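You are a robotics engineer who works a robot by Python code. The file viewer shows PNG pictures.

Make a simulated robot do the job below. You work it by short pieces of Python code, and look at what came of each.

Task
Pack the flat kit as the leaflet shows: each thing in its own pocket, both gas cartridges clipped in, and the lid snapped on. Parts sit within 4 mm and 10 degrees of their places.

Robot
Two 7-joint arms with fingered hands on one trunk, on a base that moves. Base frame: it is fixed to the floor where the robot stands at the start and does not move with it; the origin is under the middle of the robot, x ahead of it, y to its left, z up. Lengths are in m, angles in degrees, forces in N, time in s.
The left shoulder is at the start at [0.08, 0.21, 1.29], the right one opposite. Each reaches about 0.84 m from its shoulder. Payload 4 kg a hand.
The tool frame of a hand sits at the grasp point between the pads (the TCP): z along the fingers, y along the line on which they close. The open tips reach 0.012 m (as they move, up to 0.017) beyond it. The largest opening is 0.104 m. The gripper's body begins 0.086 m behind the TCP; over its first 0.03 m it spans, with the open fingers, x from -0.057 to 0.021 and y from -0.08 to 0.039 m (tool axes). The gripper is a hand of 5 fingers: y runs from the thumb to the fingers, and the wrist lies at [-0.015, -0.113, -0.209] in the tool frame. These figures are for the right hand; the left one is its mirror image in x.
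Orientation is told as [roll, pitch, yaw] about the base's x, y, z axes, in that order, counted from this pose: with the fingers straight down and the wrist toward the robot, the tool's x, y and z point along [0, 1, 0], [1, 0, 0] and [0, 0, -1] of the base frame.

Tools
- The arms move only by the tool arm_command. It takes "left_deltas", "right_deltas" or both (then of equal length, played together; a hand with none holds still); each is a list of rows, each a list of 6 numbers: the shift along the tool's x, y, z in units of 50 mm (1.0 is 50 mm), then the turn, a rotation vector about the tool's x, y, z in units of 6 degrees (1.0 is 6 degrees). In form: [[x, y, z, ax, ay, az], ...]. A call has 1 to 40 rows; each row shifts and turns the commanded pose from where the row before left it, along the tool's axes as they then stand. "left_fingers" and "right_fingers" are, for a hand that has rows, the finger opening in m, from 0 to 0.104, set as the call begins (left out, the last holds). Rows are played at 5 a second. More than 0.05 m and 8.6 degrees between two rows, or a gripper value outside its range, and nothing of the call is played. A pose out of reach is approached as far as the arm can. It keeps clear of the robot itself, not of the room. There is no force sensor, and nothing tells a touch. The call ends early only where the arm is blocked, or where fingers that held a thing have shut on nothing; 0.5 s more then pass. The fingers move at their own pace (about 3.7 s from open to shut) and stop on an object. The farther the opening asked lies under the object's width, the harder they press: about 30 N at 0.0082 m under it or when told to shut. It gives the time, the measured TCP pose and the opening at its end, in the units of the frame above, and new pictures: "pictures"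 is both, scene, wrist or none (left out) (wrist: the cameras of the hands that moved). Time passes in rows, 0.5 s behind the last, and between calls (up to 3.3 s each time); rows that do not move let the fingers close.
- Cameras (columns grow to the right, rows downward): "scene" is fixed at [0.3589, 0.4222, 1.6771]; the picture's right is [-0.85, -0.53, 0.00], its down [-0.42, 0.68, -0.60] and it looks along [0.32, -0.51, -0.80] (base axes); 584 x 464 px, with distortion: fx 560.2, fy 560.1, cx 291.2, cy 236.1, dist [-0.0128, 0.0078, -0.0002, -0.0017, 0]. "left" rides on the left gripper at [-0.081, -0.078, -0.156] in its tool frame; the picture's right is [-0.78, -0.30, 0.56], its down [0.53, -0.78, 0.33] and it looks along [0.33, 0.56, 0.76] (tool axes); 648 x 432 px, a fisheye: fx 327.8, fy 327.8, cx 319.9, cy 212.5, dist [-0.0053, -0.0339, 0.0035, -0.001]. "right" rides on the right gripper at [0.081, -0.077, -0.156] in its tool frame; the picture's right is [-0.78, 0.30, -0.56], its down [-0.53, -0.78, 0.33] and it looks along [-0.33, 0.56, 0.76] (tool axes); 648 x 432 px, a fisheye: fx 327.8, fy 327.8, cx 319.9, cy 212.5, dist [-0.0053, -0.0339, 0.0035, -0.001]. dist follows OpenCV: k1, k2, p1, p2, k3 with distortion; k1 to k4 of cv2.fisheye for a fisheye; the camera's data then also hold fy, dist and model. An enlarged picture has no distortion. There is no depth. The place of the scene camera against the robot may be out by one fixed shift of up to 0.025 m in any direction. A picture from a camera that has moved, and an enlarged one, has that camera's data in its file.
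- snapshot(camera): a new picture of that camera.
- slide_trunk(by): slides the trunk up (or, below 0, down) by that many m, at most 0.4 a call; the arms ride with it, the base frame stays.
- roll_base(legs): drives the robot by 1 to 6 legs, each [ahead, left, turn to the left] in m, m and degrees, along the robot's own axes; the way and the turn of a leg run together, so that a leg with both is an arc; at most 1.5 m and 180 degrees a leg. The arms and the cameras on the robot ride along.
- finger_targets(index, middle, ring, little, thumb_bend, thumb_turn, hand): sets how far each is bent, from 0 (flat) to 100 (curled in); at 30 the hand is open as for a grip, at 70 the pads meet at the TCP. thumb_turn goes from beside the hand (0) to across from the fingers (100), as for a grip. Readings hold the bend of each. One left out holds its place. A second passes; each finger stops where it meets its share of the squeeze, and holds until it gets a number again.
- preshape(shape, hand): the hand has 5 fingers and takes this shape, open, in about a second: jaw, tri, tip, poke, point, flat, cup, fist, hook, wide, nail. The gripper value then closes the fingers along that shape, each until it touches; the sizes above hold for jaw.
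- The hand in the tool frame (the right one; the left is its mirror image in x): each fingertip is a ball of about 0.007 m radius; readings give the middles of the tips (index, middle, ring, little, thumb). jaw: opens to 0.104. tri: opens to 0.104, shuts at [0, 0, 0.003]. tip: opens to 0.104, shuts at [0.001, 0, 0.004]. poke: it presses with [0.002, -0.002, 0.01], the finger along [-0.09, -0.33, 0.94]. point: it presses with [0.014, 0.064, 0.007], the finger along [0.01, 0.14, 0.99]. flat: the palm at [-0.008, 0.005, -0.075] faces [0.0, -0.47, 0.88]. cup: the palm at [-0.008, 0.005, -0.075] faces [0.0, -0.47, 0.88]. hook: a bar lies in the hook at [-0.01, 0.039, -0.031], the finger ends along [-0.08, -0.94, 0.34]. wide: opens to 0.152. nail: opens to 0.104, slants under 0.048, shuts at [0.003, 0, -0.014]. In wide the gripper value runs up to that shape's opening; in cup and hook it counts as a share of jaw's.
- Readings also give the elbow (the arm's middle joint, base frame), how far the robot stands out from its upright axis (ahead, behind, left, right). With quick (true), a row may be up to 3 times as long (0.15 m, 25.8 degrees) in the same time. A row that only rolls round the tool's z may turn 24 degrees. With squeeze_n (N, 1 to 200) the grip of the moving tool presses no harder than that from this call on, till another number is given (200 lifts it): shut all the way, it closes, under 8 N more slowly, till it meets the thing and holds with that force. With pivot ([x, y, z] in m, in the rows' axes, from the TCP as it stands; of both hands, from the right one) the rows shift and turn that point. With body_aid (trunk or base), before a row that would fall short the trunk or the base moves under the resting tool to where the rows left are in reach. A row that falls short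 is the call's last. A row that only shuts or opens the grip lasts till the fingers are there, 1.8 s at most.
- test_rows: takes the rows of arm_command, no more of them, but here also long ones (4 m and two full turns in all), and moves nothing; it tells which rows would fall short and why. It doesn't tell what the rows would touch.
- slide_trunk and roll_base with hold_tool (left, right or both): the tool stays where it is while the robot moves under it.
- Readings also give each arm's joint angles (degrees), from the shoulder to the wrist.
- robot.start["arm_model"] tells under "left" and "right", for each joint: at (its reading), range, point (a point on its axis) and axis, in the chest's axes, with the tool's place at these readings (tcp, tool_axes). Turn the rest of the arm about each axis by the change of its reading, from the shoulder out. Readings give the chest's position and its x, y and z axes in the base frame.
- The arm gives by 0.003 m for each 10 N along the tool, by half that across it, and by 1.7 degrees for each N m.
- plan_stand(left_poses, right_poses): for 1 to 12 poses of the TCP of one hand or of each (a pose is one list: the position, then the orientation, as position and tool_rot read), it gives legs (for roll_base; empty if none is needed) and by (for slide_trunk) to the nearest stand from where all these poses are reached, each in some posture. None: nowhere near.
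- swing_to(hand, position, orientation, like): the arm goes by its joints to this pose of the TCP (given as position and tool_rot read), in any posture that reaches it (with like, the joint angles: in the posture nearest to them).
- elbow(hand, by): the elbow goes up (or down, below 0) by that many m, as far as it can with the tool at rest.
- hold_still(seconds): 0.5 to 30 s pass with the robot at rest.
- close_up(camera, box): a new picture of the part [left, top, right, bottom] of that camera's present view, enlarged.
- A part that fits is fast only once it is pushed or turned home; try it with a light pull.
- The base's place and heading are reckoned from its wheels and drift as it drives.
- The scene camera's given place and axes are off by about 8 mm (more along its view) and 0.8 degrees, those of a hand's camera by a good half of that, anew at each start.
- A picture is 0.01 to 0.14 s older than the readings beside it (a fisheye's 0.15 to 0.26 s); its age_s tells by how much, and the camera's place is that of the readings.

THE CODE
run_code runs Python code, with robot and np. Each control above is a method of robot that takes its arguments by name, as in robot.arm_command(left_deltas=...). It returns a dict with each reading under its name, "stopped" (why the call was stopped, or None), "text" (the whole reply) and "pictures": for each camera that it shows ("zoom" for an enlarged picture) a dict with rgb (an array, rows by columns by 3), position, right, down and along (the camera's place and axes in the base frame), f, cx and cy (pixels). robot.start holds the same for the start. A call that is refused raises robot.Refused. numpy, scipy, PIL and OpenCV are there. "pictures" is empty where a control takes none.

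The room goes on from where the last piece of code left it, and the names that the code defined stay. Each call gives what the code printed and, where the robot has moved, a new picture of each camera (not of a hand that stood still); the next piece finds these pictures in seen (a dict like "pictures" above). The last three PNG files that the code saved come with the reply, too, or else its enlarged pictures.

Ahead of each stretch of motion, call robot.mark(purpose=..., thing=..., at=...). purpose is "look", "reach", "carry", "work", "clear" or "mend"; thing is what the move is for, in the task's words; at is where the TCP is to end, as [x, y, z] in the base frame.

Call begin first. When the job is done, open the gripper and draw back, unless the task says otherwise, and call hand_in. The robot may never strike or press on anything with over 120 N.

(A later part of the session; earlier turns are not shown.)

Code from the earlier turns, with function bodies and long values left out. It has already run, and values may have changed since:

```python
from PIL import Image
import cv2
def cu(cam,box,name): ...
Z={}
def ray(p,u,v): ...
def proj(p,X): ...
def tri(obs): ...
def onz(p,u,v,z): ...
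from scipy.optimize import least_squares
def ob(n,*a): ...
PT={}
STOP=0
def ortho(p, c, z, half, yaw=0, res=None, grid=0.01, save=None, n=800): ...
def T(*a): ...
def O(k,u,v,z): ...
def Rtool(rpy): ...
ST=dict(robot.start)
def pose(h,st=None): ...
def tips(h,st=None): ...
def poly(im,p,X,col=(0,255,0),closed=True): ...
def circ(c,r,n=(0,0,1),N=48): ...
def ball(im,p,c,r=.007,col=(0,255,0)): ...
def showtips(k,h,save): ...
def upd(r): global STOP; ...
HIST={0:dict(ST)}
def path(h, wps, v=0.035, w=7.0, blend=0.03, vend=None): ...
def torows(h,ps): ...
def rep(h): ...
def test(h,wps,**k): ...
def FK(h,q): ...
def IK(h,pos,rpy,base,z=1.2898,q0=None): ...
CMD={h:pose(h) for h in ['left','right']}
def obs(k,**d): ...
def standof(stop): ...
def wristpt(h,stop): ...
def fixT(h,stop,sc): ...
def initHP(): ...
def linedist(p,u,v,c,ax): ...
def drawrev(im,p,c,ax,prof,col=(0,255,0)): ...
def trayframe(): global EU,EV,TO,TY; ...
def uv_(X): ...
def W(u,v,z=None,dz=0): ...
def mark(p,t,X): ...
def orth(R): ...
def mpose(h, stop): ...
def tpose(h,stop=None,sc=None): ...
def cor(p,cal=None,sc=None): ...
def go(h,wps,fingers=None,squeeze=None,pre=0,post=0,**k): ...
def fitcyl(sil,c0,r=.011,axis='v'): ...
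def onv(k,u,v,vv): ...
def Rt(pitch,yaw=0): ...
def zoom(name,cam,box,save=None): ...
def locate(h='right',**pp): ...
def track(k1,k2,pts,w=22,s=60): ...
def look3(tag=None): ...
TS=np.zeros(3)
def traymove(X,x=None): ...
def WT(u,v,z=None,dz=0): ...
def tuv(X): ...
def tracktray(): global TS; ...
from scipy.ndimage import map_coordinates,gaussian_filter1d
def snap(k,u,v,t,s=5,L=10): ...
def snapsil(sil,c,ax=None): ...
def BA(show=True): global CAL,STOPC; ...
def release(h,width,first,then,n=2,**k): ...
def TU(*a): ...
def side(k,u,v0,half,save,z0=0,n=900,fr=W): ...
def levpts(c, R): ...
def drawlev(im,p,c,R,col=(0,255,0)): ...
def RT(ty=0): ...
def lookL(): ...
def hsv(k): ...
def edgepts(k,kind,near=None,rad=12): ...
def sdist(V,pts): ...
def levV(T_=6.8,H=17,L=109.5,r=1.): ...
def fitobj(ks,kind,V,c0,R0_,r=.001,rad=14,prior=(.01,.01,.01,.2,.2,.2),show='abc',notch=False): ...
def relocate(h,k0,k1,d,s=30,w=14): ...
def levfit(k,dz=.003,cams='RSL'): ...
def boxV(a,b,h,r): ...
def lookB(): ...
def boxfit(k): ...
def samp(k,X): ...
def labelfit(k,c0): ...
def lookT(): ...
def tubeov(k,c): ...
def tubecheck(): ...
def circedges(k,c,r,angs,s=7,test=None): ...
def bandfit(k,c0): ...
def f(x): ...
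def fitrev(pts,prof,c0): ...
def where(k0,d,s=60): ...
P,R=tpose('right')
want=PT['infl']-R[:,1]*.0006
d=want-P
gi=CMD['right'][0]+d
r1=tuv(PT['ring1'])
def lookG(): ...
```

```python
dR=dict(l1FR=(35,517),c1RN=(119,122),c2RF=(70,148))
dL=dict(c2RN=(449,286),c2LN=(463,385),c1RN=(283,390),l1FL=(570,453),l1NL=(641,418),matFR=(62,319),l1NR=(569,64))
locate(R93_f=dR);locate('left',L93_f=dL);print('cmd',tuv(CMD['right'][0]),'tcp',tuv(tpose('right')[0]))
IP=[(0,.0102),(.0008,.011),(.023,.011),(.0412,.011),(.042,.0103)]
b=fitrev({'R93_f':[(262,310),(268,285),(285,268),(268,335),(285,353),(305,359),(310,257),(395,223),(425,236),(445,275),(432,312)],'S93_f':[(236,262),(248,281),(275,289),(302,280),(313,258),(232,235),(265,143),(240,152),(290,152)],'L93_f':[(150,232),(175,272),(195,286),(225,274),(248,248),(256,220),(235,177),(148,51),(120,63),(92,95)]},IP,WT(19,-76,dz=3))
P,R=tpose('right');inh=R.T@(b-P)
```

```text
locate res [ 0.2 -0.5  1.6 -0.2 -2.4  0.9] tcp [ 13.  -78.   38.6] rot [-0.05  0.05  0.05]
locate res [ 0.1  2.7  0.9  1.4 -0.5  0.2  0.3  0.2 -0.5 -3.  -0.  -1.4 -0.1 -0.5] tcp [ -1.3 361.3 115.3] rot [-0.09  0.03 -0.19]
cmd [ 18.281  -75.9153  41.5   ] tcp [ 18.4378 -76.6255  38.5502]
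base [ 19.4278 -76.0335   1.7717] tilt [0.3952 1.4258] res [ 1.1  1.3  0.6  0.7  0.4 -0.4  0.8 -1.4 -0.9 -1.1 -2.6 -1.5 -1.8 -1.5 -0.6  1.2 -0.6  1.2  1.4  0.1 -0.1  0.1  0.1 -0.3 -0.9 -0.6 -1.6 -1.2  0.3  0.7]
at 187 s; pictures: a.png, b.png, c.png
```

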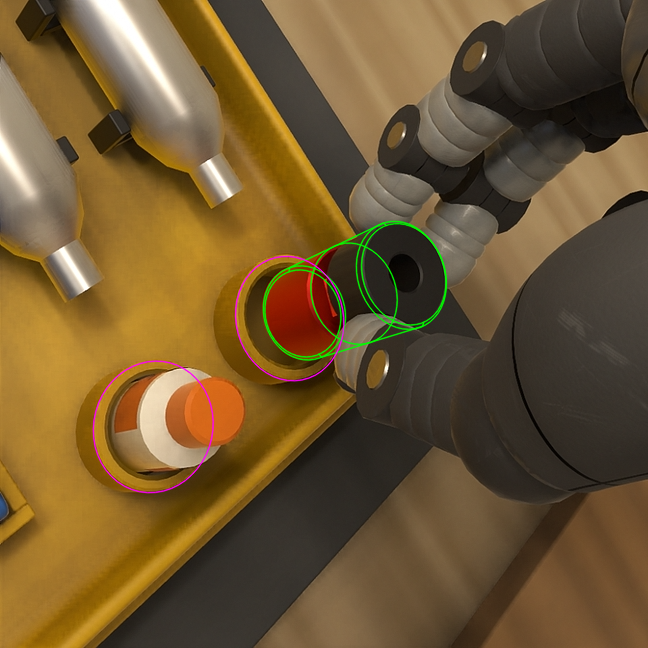

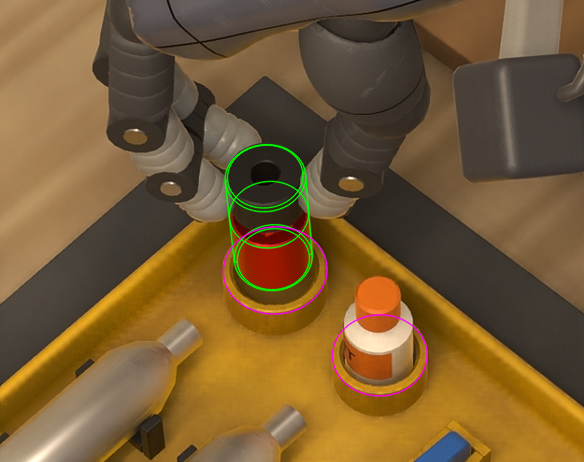

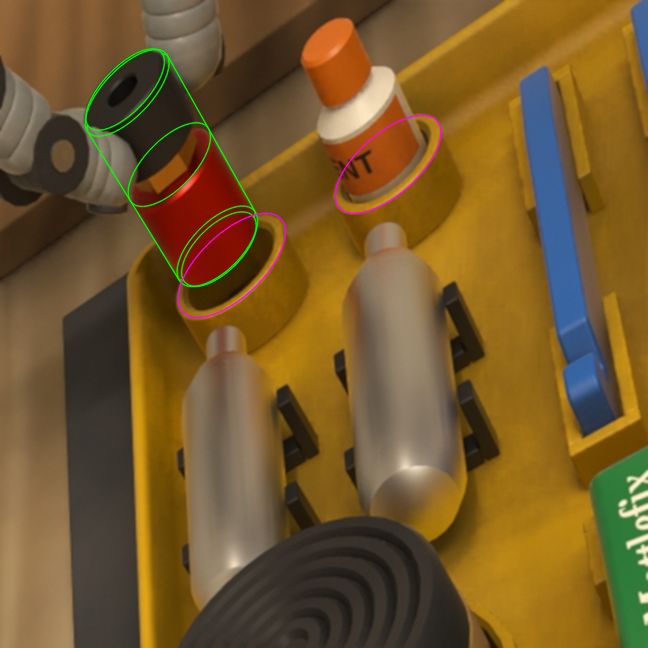

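```python
cp,cR=CMD['right']
p1=cp-EU*.0005+[0,0,-.002]
go('right',[(p1,cR),(p1+[0,0,-.007],cR)],v=0.003,blend=.001,post=1);lookG()
t=track('R93_f','R%d_f'%STOP,[(403,273)],w=25,s=25);w_=where('R93_f',dR);print(t,w_)
if max(abs(t[0][0]),abs(t[0][1]))<3.5 and w_[2]<-5:
    go('right',[(CMD['right'][0]+[0,0,(-14.3-w_[2])/1000],cR)],v=0.004,post=2);lookG();print(track('R93_f','R%d_f'%STOP,[(403,273)],w=25,s=25),track('S93_f','S%d_f'%STOP,[(380,300),(180,340)],s=20),where('R93_f',dR))
print(STOP)
```

```text
right t 188.3 pos [ 0.6727 -0.0184  0.8753] rot [-0.1, 0.1, 18.6] err mm [ 0.5 -1.3 -2.3] w 0.0119 q [-8.7, 5.3, -5.0, 99.5, 3.6, -67.9, -5.1]
  tips [[0.0083, 0.0145, 0.0033], [-0.0095, 0.0126, 0.0044], [-0.025, -0.0046, -0.0657], [-0.0365, -0.0053, -0.0716], [-0.0007, -0.0148, 0.0031]] [64.0, 65.0, 100.0, 100.0, 66.0, 100.0]
locate res [ 0.1 -0.3  1.8 -0.5 -2.3  0.9] tcp [ 12.7 -78.1  29.8] rot [ 0.02 -0.02  0.04]
[(-0.6, 2.9, 0.97)] [ 19.2243 -76.0436  -6.9267]
right t 189.6 pos [ 0.6736 -0.0163  0.8693] rot [-0.1, 0.1, 18.6] err mm [ 1.4  0.8 -1. ] w 0.0119 q [-8.8, 5.0, -5.0, 98.6, 3.5, -66.6, -5.0]
  tips [[0.0083, 0.0145, 0.0033], [-0.0095, 0.0126, 0.0044], [-0.025, -0.0046, -0.0657], [-0.0365, -0.0053, -0.0716], [-0.0007, -0.0148, 0.0031]] [64.0, 65.0, 100.0, 100.0, 66.0, 100.0]
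locate res [ 0.8 -0.1 -0.9  0.2] tcp [ 12.1 -77.2  22.7] rot [-0.12  0.07  0.17]
[(-0.7, 3.0, 0.97)] [(0.1, 0.1, 0.99), (0.0, -0.0, 0.99)] [ 18.5639 -75.2888 -14.102 ]
95
at 190 s; pictures: scene, right, a.png, b.png, c.png
```

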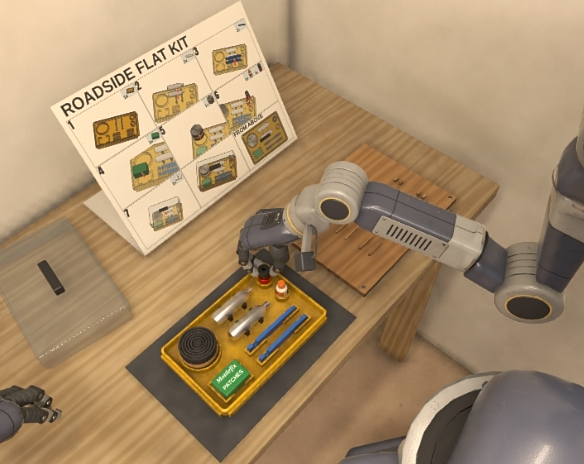

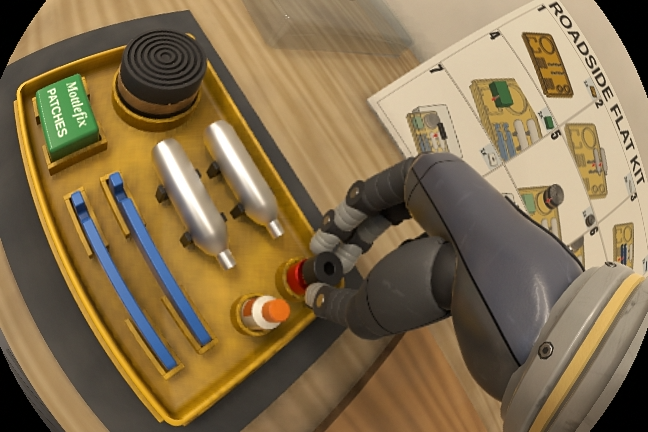

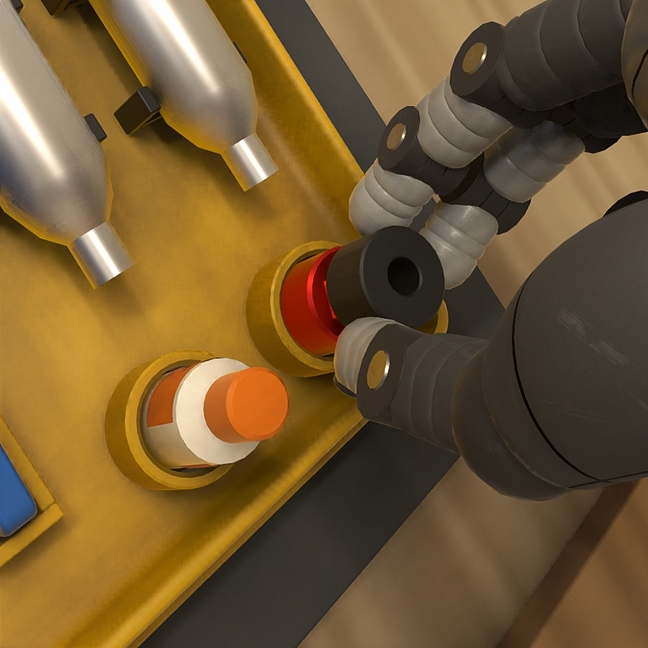

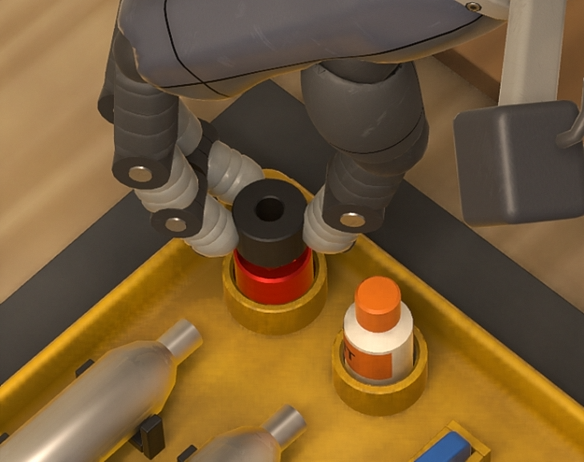

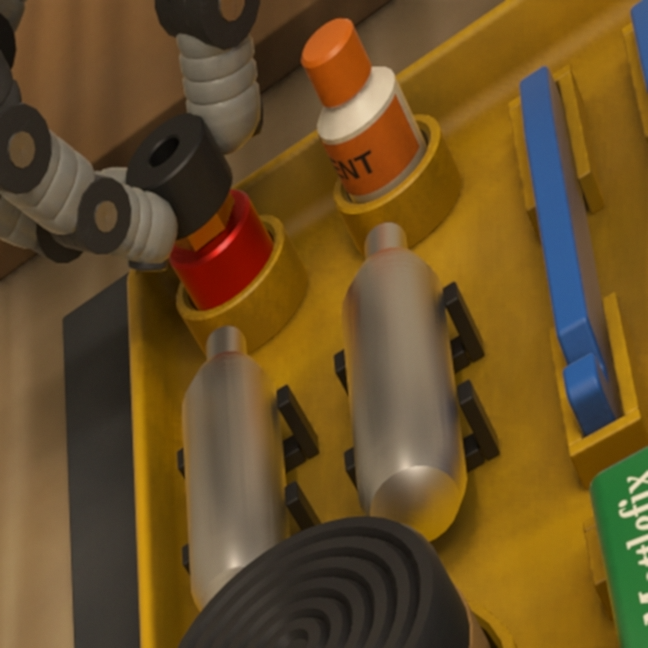

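```python
print('handle near top',T('S_h',313,307,'L_lid',286,362,'R_tray',496,45,'R2_t1',472,364),'far top',T('S_h',196,119,'L_lid',290,250,'R_tray',556,61,'R2_t1',517,366))
zoom('S_lf','scene',[30,0,310,270],'a')
zoom('L_lf','left',[70,0,300,170],'b')
zoom('R95_lf','right',[230,0,600,200],'c');
```

```text
handle near top (array([0.9305, 0.2012, 0.8837]), array([0.6, 0.8, 1.7, 1.6])) far top (array([0.9926, 0.1792, 0.8843]), array([0.5, 1. , 1.3, 1. ]))
at 190 s; pictures: a.png, b.png, c.png
```

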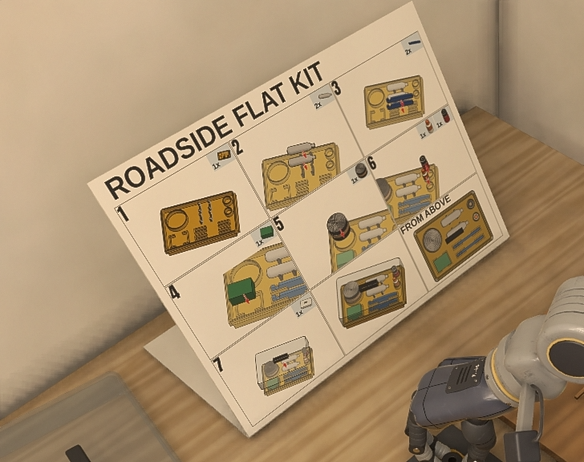

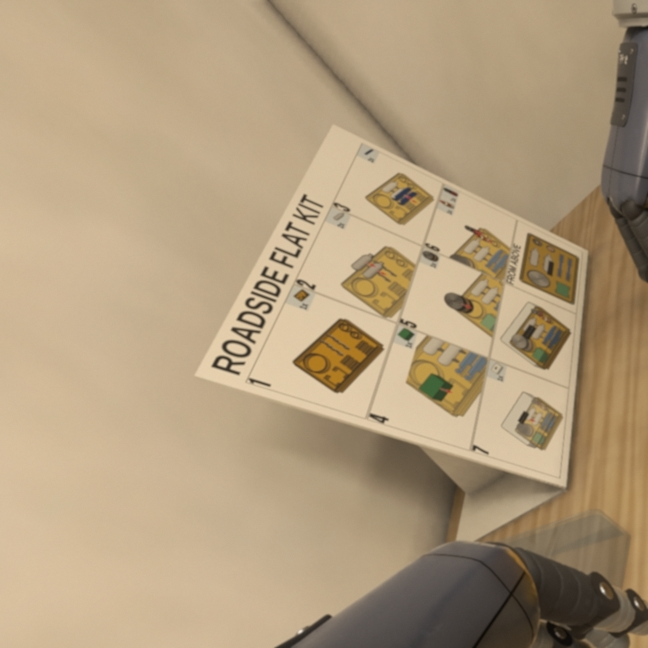

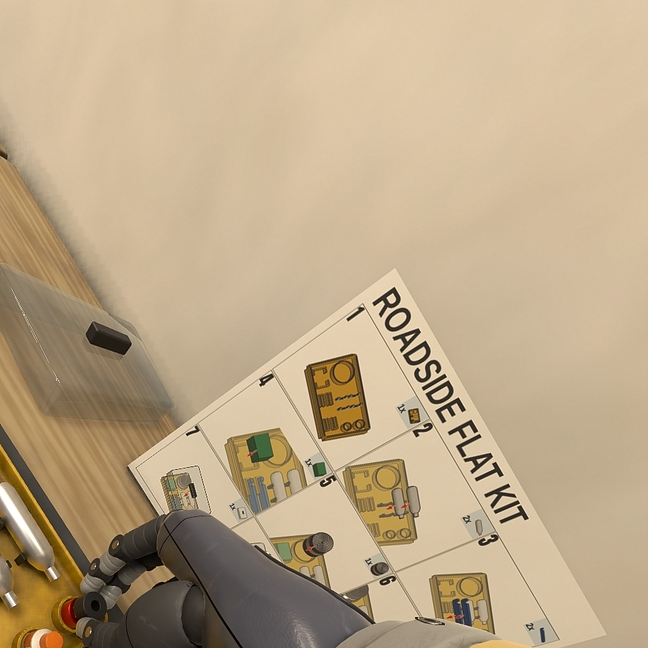

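```python
import inspect
print(CMD)
rep('right'); rep('left')
```

```text
{'left': (array([0.7325, 0.4177, 0.9609]), array([[ 0.986 ,  0.1668,  0.002 ],
       [ 0.1668, -0.986 , -0.0014],
       [ 0.0017,  0.0017, -1.    ]])), 'right': (array([ 0.6722, -0.0171,  0.8703]), array([[-0.3163,  0.9487,  0.    ],
       [ 0.9487,  0.3163,  0.    ],
       [ 0.    ,  0.    , -1.    ]]))}
right t 189.6 pos [ 0.6736 -0.0163  0.8693] rot [-0.1, 0.1, 18.6] err mm [ 1.4  0.8 -1. ] w 0.0119 q [-8.8, 5.0, -5.0, 98.6, 3.5, -66.6, -5.0]
  tips [[0.0083, 0.0145, 0.0033], [-0.0095, 0.0126, 0.0044], [-0.025, -0.0046, -0.0657], [-0.0365, -0.0053, -0.0716], [-0.0007, -0.0148, 0.0031]] [64.0, 65.0, 100.0, 100.0, 66.0, 100.0]
left t 189.6 pos [0.7317 0.4166 0.9611] rot [0.1, 0.1, -80.4] err mm [-0.8 -1.1  0.2] w 0.1041 q [30.6, 50.3, -2.6, 52.9, 40.1, -111.5, -96.9]
  tips [[-0.0064, 0.0581, 0.0024], [0.0109, 0.0589, 0.0037], [0.0281, 0.0602, -0.0001], [0.0422, 0.0572, -0.0191], [0.0001, -0.0593, 0.0023]] [30.0, 30.0, 30.0, 30.0, 30.0, 97.0]
at 190 s; pictures: none, as the robot has not moved
```

```python
cp,cR=CMD['right']
mark('clear','inflator',cp+[0,0,.045])
release('right',0.030,(cp,cR),[(cp+[0,0,.045],cR)],n=3,v=.012)
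zoom('Sa','scene',[150,230,350,420],'a')
zoom('Ra','right',[200,120,480,400],'b')
```

```text
right t 192.8 pos [ 0.6722 -0.0193  0.9136] rot [-0.1, 0.1, 18.6] err mm [-0.  -2.2 -1.7] w 0.0281 q [-8.7, 8.2, -5.0, 104.3, 3.6, -75.6, -4.6]
  tips [[0.0089, 0.0219, 0.0041], [-0.0081, 0.0218, 0.0035], [-0.025, -0.0065, -0.0552], [-0.0356, -0.0095, -0.0626], [-0.0001, -0.0225, 0.0041]] [58.0, 58.0, 95.0, 96.0, 60.0, 100.0]
at 193 s; pictures: scene, right, a.png, b.png
```

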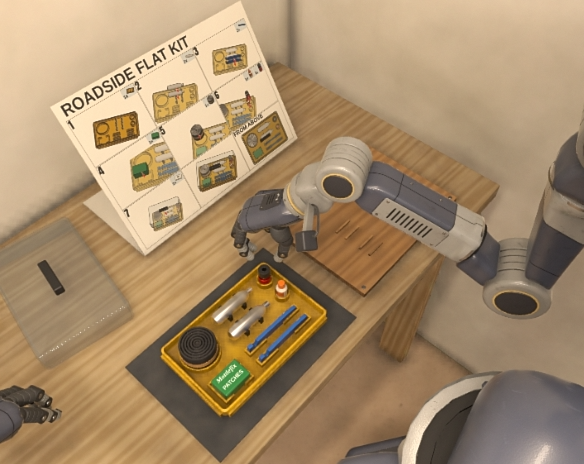

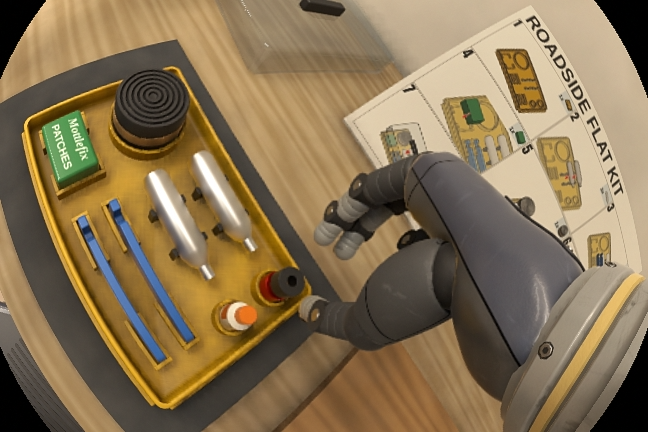

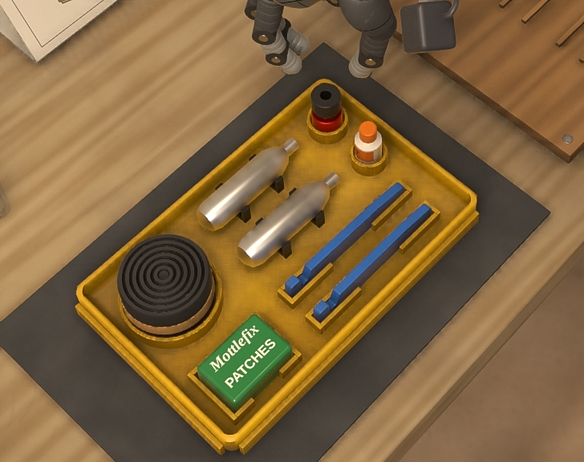

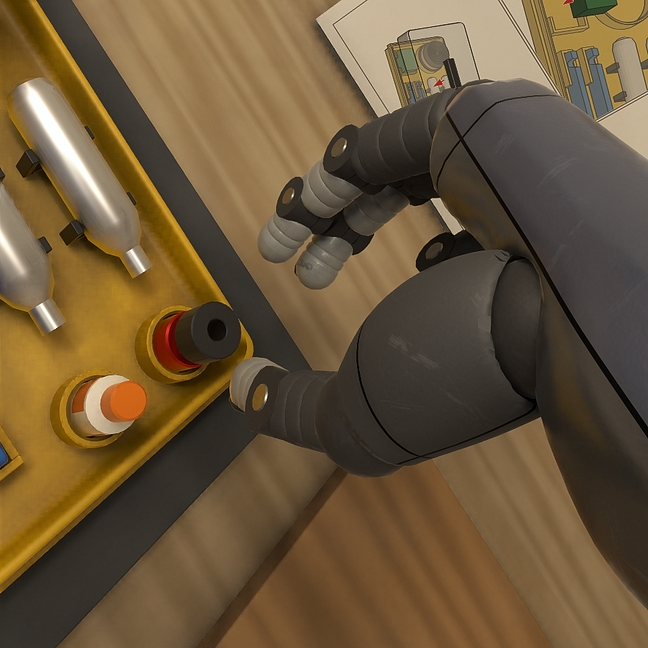

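```python
tracktray()
zoom('S_lid2','scene',[0,210,150,380],'a')
zoom('R96_lid','right',[200,0,420,110],'b')
zoom('S_lf7','scene',[135,185,200,240],'c')
print(track('S_lid','S_lid2',[(165,185)],w=25,s=30))
print(STOP)
```

```text
tray shift [-4.24 -1.12] -0.91 n ['pFL', 'pNL', 'pNR', 'l1NL', 'l2FL', 'l2NL', 'l2NR'] maxres 0.28
[(-0.0, 0.0, 1.0)]
96
at 193 s; pictures: a.png, b.png, c.png
```

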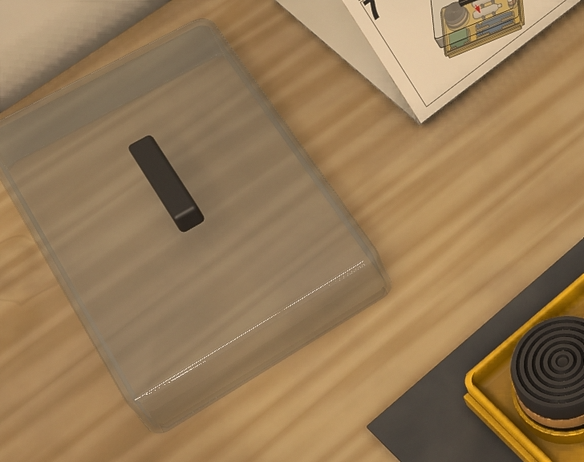

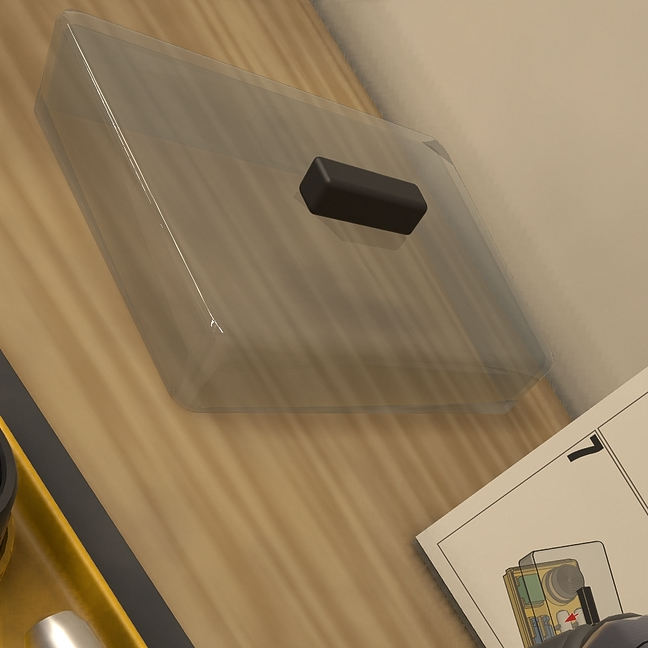

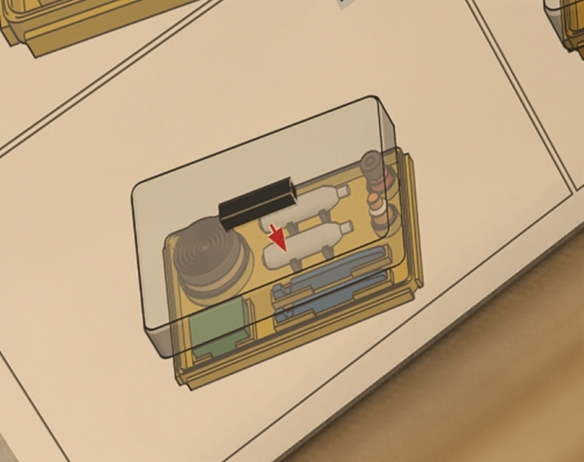

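```python
print(T('S_lf',86,182,'L_lf',195,376,'R95_lf',395,268))
print(T('S_lf',249,436,'L_lf',566,489,'R95_lf',127,466))
print(O('S_lf',142,346,.823))
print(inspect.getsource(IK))
print({k:v for k,v in ST.items() if k!='text'})
print(robot.start['arm_model'])
```

```text
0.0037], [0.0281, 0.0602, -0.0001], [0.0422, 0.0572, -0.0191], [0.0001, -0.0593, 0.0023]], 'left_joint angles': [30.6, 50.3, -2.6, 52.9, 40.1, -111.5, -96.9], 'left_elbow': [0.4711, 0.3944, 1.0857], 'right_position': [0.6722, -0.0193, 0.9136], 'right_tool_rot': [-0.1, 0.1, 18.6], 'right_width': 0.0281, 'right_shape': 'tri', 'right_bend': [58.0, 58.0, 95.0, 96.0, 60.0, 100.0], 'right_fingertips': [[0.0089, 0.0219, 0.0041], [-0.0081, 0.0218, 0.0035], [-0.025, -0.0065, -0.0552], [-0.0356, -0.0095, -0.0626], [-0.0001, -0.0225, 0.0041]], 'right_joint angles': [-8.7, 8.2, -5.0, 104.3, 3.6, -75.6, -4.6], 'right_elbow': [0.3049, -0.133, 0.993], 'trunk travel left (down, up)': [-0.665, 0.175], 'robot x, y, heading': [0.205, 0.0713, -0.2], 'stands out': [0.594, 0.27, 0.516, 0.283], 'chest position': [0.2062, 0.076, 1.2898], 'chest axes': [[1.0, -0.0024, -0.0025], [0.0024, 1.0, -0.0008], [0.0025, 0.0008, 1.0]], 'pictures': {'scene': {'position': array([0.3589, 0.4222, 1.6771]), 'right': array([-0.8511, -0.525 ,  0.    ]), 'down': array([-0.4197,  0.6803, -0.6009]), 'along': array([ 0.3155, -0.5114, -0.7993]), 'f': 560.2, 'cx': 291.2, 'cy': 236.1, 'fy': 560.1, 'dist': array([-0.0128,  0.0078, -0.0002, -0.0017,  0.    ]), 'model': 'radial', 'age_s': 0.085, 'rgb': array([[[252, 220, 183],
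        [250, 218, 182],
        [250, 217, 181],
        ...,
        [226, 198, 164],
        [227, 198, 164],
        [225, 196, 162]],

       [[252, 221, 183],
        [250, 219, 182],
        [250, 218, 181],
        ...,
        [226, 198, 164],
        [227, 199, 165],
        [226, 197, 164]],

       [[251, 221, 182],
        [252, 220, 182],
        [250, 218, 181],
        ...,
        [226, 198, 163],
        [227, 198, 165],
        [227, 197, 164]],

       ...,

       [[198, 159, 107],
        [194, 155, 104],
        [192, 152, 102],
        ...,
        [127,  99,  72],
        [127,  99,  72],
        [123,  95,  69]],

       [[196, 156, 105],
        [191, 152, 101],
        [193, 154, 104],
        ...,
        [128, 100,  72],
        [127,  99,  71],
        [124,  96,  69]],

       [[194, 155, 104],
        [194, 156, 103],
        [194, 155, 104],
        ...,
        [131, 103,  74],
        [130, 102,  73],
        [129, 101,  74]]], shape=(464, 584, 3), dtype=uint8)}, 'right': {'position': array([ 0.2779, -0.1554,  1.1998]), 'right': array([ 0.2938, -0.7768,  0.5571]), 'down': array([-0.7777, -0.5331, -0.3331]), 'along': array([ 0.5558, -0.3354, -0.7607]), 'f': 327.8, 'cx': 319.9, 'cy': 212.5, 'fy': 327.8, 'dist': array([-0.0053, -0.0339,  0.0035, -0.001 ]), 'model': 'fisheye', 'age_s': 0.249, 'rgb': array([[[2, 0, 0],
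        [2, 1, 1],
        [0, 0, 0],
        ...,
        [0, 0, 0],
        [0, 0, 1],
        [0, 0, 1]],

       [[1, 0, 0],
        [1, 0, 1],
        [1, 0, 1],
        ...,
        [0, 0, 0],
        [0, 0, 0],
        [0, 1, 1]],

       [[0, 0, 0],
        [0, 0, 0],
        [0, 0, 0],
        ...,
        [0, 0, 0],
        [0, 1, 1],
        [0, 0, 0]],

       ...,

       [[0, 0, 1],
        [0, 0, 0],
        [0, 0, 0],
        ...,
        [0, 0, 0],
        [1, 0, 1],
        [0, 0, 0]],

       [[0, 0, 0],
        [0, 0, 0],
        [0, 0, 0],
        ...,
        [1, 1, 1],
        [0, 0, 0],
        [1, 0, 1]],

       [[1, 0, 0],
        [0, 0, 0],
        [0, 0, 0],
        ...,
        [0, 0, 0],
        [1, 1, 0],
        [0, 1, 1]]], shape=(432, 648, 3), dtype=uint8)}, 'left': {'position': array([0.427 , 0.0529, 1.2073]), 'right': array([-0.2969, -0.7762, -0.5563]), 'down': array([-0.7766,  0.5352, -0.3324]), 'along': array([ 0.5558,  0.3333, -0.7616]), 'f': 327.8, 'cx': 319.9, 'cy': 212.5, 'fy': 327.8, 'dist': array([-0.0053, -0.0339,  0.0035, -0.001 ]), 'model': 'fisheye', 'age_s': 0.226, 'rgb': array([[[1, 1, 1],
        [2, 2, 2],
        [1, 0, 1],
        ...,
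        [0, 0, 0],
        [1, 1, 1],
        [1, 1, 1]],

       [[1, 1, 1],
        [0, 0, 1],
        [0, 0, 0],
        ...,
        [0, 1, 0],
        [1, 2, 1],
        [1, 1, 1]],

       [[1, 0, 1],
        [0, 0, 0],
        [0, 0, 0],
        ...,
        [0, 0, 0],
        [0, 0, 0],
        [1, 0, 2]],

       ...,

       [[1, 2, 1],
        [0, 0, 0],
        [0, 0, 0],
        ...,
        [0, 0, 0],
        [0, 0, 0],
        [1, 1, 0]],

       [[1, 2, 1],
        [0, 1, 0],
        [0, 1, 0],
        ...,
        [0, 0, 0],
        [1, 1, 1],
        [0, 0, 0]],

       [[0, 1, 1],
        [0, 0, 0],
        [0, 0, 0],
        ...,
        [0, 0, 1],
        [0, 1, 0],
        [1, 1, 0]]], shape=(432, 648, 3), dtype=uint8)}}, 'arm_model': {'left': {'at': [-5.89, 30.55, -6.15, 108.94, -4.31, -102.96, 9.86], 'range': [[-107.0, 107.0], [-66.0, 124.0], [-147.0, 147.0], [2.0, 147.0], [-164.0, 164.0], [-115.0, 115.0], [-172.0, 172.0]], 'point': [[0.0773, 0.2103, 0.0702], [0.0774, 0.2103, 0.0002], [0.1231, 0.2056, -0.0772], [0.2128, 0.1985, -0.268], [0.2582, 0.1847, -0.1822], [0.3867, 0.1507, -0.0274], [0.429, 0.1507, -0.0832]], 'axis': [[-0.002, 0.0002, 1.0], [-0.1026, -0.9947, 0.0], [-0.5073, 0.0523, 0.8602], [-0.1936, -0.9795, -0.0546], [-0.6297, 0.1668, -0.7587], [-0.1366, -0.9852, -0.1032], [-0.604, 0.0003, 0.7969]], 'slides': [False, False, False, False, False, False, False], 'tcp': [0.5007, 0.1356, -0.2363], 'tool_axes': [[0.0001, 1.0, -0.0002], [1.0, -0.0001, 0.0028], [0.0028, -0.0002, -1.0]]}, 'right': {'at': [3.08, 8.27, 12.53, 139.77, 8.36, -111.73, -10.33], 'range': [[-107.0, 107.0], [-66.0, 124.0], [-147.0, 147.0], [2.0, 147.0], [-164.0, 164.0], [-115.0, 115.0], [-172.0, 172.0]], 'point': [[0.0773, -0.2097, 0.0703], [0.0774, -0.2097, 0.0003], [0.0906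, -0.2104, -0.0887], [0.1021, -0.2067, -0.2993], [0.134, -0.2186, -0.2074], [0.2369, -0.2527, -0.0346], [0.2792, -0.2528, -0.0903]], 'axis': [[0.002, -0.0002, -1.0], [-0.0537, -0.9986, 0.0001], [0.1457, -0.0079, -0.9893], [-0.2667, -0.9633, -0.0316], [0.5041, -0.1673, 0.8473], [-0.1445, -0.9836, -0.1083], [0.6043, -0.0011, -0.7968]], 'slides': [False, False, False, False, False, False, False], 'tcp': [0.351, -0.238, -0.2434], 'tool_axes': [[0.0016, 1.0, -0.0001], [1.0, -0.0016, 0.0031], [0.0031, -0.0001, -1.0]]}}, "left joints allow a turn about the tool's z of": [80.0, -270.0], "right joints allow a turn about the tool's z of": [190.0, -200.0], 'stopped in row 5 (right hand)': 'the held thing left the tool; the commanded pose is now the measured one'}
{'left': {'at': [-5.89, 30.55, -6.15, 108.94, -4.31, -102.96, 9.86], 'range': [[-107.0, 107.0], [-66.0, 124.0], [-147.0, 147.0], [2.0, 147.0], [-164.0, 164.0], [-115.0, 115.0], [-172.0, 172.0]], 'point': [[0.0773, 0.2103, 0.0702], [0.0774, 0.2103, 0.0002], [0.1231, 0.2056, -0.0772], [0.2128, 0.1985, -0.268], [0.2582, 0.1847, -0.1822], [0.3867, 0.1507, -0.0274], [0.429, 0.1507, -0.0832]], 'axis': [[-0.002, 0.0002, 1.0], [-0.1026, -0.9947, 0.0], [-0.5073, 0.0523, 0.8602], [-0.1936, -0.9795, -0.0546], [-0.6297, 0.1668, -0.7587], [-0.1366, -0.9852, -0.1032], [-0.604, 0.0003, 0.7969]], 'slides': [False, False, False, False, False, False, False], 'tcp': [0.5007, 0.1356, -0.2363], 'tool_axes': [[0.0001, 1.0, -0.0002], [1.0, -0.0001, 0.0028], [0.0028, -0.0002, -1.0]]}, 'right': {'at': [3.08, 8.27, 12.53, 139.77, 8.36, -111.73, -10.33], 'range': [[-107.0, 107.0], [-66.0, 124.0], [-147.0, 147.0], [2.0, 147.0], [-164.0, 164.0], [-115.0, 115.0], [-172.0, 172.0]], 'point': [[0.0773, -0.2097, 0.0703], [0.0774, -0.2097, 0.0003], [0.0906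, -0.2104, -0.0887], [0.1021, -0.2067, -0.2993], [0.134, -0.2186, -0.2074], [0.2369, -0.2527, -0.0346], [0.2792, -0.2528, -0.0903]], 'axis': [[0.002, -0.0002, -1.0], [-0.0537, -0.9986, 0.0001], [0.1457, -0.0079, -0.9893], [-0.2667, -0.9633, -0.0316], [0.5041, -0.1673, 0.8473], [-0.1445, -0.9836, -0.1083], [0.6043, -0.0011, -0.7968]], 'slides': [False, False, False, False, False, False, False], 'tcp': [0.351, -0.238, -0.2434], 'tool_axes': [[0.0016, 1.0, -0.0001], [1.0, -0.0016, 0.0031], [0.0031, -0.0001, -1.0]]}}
at 193 s; pictures: none, as the robot has not moved
```

```python
print(T('S_lf',86,182,'L_lf',195,376,'R95_lf',395,268))
print(T('S_lf',249,436,'L_lf',566,489,'R95_lf',127,466))
print(O('S_lf',142,346,.823))
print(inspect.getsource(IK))
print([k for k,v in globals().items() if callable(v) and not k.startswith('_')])
```

```text
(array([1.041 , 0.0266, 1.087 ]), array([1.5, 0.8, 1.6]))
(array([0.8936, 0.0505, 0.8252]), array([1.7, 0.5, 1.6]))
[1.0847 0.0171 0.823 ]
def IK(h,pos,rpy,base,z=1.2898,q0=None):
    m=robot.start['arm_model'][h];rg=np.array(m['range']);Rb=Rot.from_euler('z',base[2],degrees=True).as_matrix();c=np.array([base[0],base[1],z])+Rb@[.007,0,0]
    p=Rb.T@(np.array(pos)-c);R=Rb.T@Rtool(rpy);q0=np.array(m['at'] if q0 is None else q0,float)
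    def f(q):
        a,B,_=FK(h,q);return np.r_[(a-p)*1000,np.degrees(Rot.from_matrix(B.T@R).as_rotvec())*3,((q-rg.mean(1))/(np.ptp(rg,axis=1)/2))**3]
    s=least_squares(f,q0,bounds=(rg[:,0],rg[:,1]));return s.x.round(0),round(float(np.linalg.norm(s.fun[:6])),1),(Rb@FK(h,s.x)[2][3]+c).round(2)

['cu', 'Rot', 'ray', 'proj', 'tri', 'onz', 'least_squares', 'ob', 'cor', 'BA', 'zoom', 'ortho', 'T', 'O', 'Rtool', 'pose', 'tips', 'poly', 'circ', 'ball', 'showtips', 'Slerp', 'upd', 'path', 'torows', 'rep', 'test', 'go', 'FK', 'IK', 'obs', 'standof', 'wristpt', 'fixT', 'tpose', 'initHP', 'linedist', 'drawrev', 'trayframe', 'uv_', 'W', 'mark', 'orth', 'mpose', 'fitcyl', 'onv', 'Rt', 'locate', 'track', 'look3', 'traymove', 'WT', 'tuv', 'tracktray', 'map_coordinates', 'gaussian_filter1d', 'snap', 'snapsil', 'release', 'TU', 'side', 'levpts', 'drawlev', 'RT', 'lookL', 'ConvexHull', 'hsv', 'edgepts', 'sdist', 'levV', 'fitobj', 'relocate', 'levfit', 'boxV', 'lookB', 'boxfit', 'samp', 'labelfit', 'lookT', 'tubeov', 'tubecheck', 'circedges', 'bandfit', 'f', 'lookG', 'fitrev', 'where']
at 193 s; pictures: none, as the robot has not moved
```

```python
for s in sorted(HIST):
    H=HIST[s]
    if H.get('right_shape')=='tri' and H['right_width']>.045: print(s,H['right_width'],H['right_fingertips'][0],H['right_fingertips'][1],H['right_fingertips'][4])
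r=robot.snapshot(camera='left');Image.fromarray(r['pictures']['left']['rgb']).save('a.png')
zoom('S_cNL','scene',[200,385,250,425],'b')
zoom('S_cFL','scene',[150,335,200,375],'c')
```

```text
3 0.1023 [0.0084, 0.0586, 0.0029] [-0.0093, 0.0586, 0.0035] [0.0003, -0.0607, 0.0016]
65 0.0653 [0.0097, 0.0399, 0.0038] [-0.009, 0.0394, 0.0038] [-0.0001, -0.0409, 0.0025]
66 0.0653 [0.0097, 0.0399, 0.0038] [-0.009, 0.0394, 0.0038] [-0.0001, -0.0409, 0.0025]
67 0.0468 [0.0084, 0.03, 0.004] [-0.0089, 0.0297, 0.004] [0.0009, -0.0327, 0.0039]
68 0.0468 [0.0084, 0.03, 0.004] [-0.0089, 0.0297, 0.004] [0.0009, -0.0327, 0.0039]
69 0.0462 [0.0088, 0.0299, 0.0036] [-0.0089, 0.0297, 0.004] [0.0009, -0.0327, 0.0039]
70 0.0462 [0.0088, 0.0299, 0.0036] [-0.0089, 0.0297, 0.004] [0.0009, -0.0327, 0.0039]
71 0.0462 [0.0088, 0.0299, 0.0036] [-0.0089, 0.0297, 0.004] [0.0009, -0.0327, 0.0039]
72 0.054 [0.0093, 0.0333, 0.004] [-0.0096, 0.0334, 0.0041] [0.001, -0.0343, 0.0031]
73 0.0786 [0.0083, 0.0462, 0.0044] [-0.0089, 0.0463, 0.0034] [-0.0007, -0.047, 0.0028]
74 0.0786 [0.0083, 0.0462, 0.0044] [-0.0089, 0.0463, 0.0034] [-0.0007, -0.047, 0.0028]
75 0.0516 [0.0092, 0.0319, 0.0036] [-0.0082, 0.032, 0.0038] [0.0007, -0.0361, 0.0032]
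76 0.0517 [0.0092, 0.0319, 0.0036] [-0.0082, 0.032, 0.0038] [0.0007, -0.0361, 0.0032]
77 0.0517 [0.0092, 0.0319, 0.0036] [-0.0082, 0.032, 0.0038] [0.0007, -0.0361, 0.0032]
78 0.0517 [0.0092, 0.0319, 0.0036] [-0.0082, 0.032, 0.0038] [0.0007, -0.0361, 0.0032]
79 0.0517 [0.0092, 0.0319, 0.0036] [-0.0082, 0.032, 0.0038] [0.0007, -0.0361, 0.0032]
80 0.0515 [0.0092, 0.0319, 0.0036] [-0.0082, 0.032, 0.0038] [0.0007, -0.0361, 0.0032]
81 0.0673 [0.0094, 0.0411, 0.0048] [-0.009, 0.0411, 0.0041] [0.0001, -0.0419, 0.0032]
at 193 s; pictures: a.png, b.png, c.png
```

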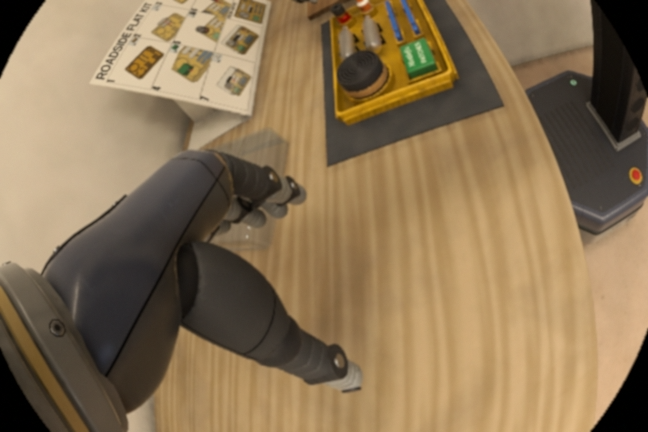

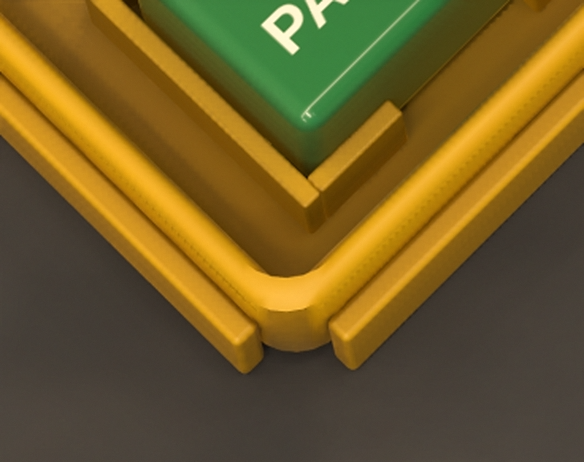

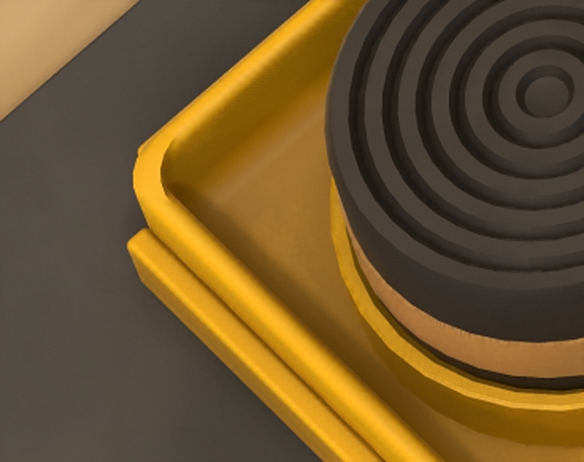

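```python
zoom('R96_a','right',[10,90,130,230]);zoom('R96_b','right',[110,310,230,420]);zoom('R96_c','right',[110,30,220,130])
for k,nm in zip(['R96_a','R96_b','R96_c'],'abc'):
    p=cor(Z[k]);im=Z[k]['rgb'].copy()
    for n,X in PT.items():
        if (X-p['position'])@p['along']<=0: continue
        u,v=proj(p,X)
        if 0<u<im.shape[1] and 0<v<im.shape[0]:
            print(k,n,round(u,1),round(v,1),tuv(X).round(1));cv2.circle(im,(int(round(u)),int(round(v))),2,(255,0,255),-1)
    Image.fromarray(im).save(nm+'.png')
```

```text
R96_a pFL 465.8 253.4 [-50.2 121.6  -5.9]
R96_a pNL 265.1 278.3 [-93.6 122.   -6.1]
R96_a pNR 384.4 463.5 [-94.   63.   -6.1]
R96_a pFR 569.8 413.1 [-50.1  62.5  -6.3]
R96_a l1FL 606.5 468.8 [-49.8  41.9  -7.1]
R96_a l1NL 554.9 486.3 [-64.   42.   -7.1]
R96_a l2FL 507.6 502.6 [-75.9  41.9  -7. ]
R96_a l2NL 446.1 523.6 [-90.1  42.   -7. ]
R96_b l1FR 531.1 125.8 [-49.9 -75.8  -6.8]
R96_b l1NR 465.8 175.5 [-64.1 -75.8  -7.1]
R96_b l2FR 407.5 221.1 [-75.9 -75.9  -7. ]
R96_b l2NR 330.0 279.4 [-90.  -75.7  -7.2]
R96_b ring2 647.7 39.0 [-22.  -75.8  -3.5]
R96_c matFL 405.8 188.0 [ 72.9 188.9 -20.2]
at 193 s; pictures: a.png, b.png, c.png
```

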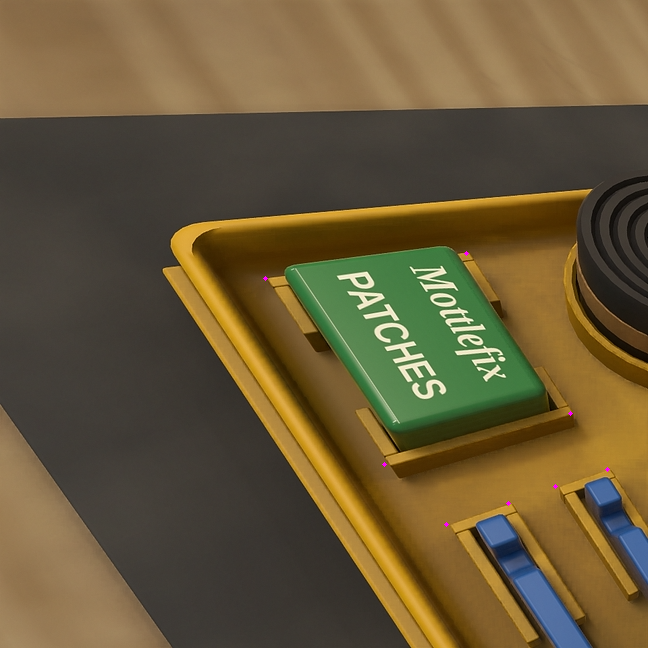

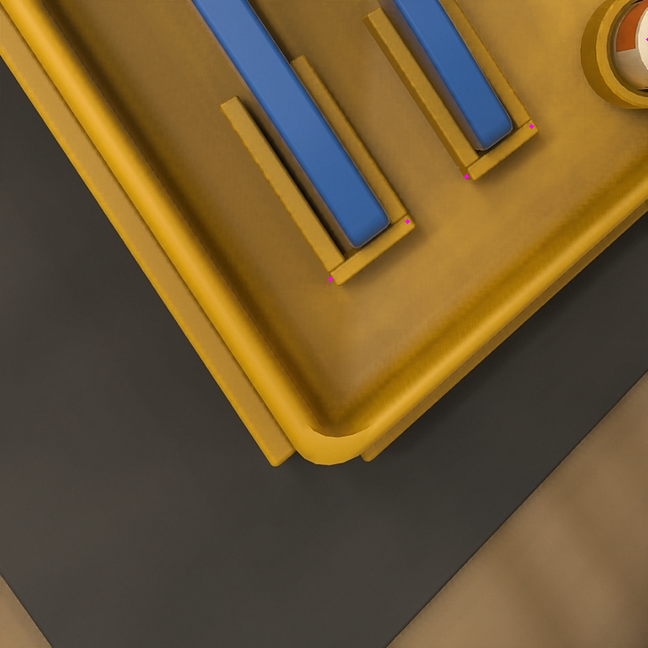

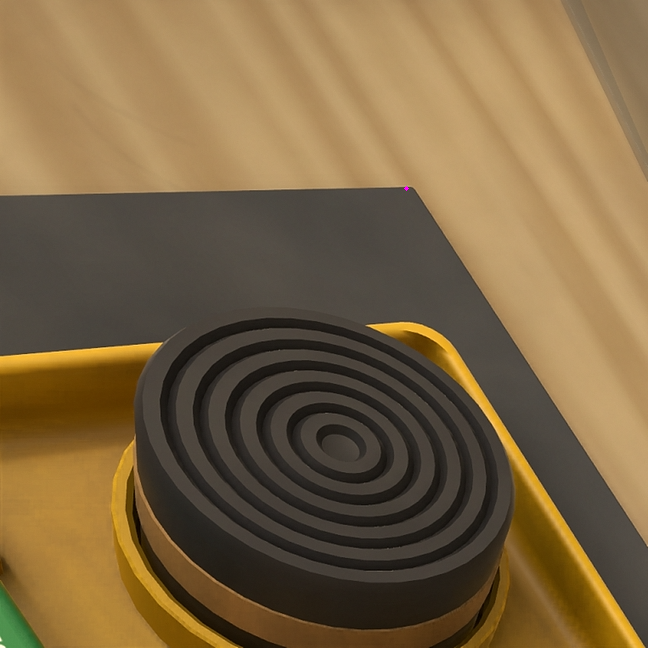

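```python
locate('right',R96_a=dict(pFL=(469,253),pNL=(269,278),pNR=(388,464),pFR=(572,413),l1FL=(609,469),l1NL=(559,487),l2FL=(511,503),l2NL=(450,524)),R96_b=dict(l1FR=(536,127),l1NR=(471,177),l2FR=(413,223),l2NR=(335,282)),R96_c=dict(matFL=(413,187)))
zoom('R96_d','right',[230,220,340,340]);zoom('S_cFR','scene',[240,252,290,292]);zoom('S_cNR','scene',[290,295,340,335])
zoom('L_ta','left',[322,70,392,135]);zoom('L_tb','left',[405,45,475,110])
def yedge(k,step=6):
    im=cv2.GaussianBlur(Z[k]['rgb'].astype(np.float32),(0,0),.8);r,g,b=im[...,0],im[...,1],im[...,2]
    sc=r-b;m=((sc>.6*r)&(r>70)).astype(np.uint8);m=cv2.morphologyEx(m,cv2.MORPH_OPEN,np.ones((3,3)));bg=(sc<.33*r)&(r<110);out=[]
    for c in cv2.findContours(m,cv2.RETR_EXTERNAL,cv2.CHAIN_APPROX_NONE)[0]:
        c=c[:,0].astype(float)
        if len(c)<200: continue
        for i in range(0,len(c),step):
            t=c[(i+4)%len(c)]-c[i-4];t/=np.linalg.norm(t)+1e-9;n=np.array([-t[1],t[0]]);o=np.arange(-4,9.01,.25);X=c[i]+o[:,None]*n
            if X.min()<1 or X[:,0].max()>m.shape[1]-2 or X[:,1].max()>m.shape[0]-2: continue
            s=map_coordinates(sc,[X[:,1],X[:,0]],order=1)
            if not bg[int(X[-1,1]),int(X[-1,0])] or not bg[int(X[-9,1]),int(X[-9,0])]: continue
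            out.append(X[np.argmax(s<(s[2]+s[-3])/2)])
    return np.array(out)
def rrect(a,b,r,z,n=6):
    out=[]
    for k,(i,j) in enumerate([(1,1),(-1,1),(-1,-1),(1,-1)]):
        for t in np.linspace(k*np.pi/2,(k+1)*np.pi/2,n): out.append((i*(a-r)+r*np.cos(t),j*(b-r)+r*np.sin(t),z))
    return np.array(out)
def trayparts(x):
    u0,v0,yw,a,b,r,zt,e,zl,cl,re=x
    rim=np.vstack([rrect(a-re*(1-np.cos(t)),b-re*(1-np.cos(t)),r,zt-re*(1-np.sin(t))) for t in np.linspace(0,np.pi/2,4)]+[rrect(a,b,r,-20)])
    P=[rim]
    for s in(-1,1):
        P.append(np.array([(s*q,j*(b-cl),z) for q in(a-1,a+e) for j in(-1,1) for z in(zl,-20)]))
        P.append(np.array([(j*(a-cl),s*q,z) for q in(b-1,b+e) for j in(-1,1) for z in(zl,-20)]))
    c=WT(u0,v0);R=RT(np.degrees(TS[2])+yw)
    return [c+p@R.T/1000 for p in P]
ks=['R96_a','R96_b','R96_c','R96_d','S_cNL','S_cFL','S_cFR','S_cNR','L_ta','L_tb']
E={k:yedge(k) for k in ks};ps={k:cor(Z[k]) for k in ks}
x=np.array([-30,18,0,75,118,8,0,4,-9,6,1.5],float)
def res(x,k,P=None):
    P=trayparts(x) if P is None else P
    return np.min([sdist(proj(ps[k],p),E[k]) for p in P],0)/ps[k]['f']*np.linalg.norm(WT(-30,18)-ps[k]['position'])*1000
for th in(5,2,1):
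    for k in ks: E[k]=E[k][abs(res(x,k))<th]
    def ff(x):
        P=trayparts(x);return np.concatenate([res(x,k,P) for k in ks])
    s=least_squares(ff,x,loss='soft_l1',f_scale=.2,diff_step=None);x=s.x;print(x.round(2),np.median(abs(s.fun)))
print({k:(len(E[k]),res(x,k).mean().round(2),res(x,k).std().round(2)) for k in ks})
TRX=x.copy()
```

```text
locate res [ 0.4  0.1 -0.1  0.   0.  -0.4  1.3  0.2  1.   0.  -0.6 -0.4  0.1 -0.2 -0.3 -0.2  0.1  0.6 -0.1  0.4 -0.4  0.   0.2 -0.5 -1.2  0.1] tcp [ 12.2 -78.7  67.7] rot [-0.    0.1   0.08]
[-29.96  17.86  -0.04  74.81 117.12   8.35  -0.99   5.19  -7.99   5.06  -1.56] 0.15911252119247027
[-29.92  17.83  -0.04  74.83 117.11   8.27  -0.89   5.22  -8.12   5.04  -1.52] 0.13681310925230122
[-29.92  17.83  -0.04  74.83 117.11   8.27  -0.89   5.22  -8.12   5.03  -1.52] 0.1319135582576407
{'R96_a': (140, np.float64(0.31), np.float64(0.29)), 'R96_b': (128, np.float64(0.21), np.float64(0.2)), 'R96_c': (92, np.float64(-0.05), np.float64(0.1)), 'R96_d': (85, np.float64(0.16), np.float64(0.19)), 'S_cNL': (98, np.float64(-0.19), np.float64(0.33)), 'S_cFL': (79, np.float64(-0.05), np.float64(0.11)), 'S_cFR': (96, np.float64(-0.24), np.float64(0.17)), 'S_cNR': (88, np.float64(-0.42), np.float64(0.13)), 'L_ta': (160, np.float64(0.04), np.float64(0.17)), 'L_tb': (137, np.float64(-0.29), np.float64(0.26))}
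at 193 s; pictures: 450_zoom.png, 451_zoom.png, 452_zoom.png
```

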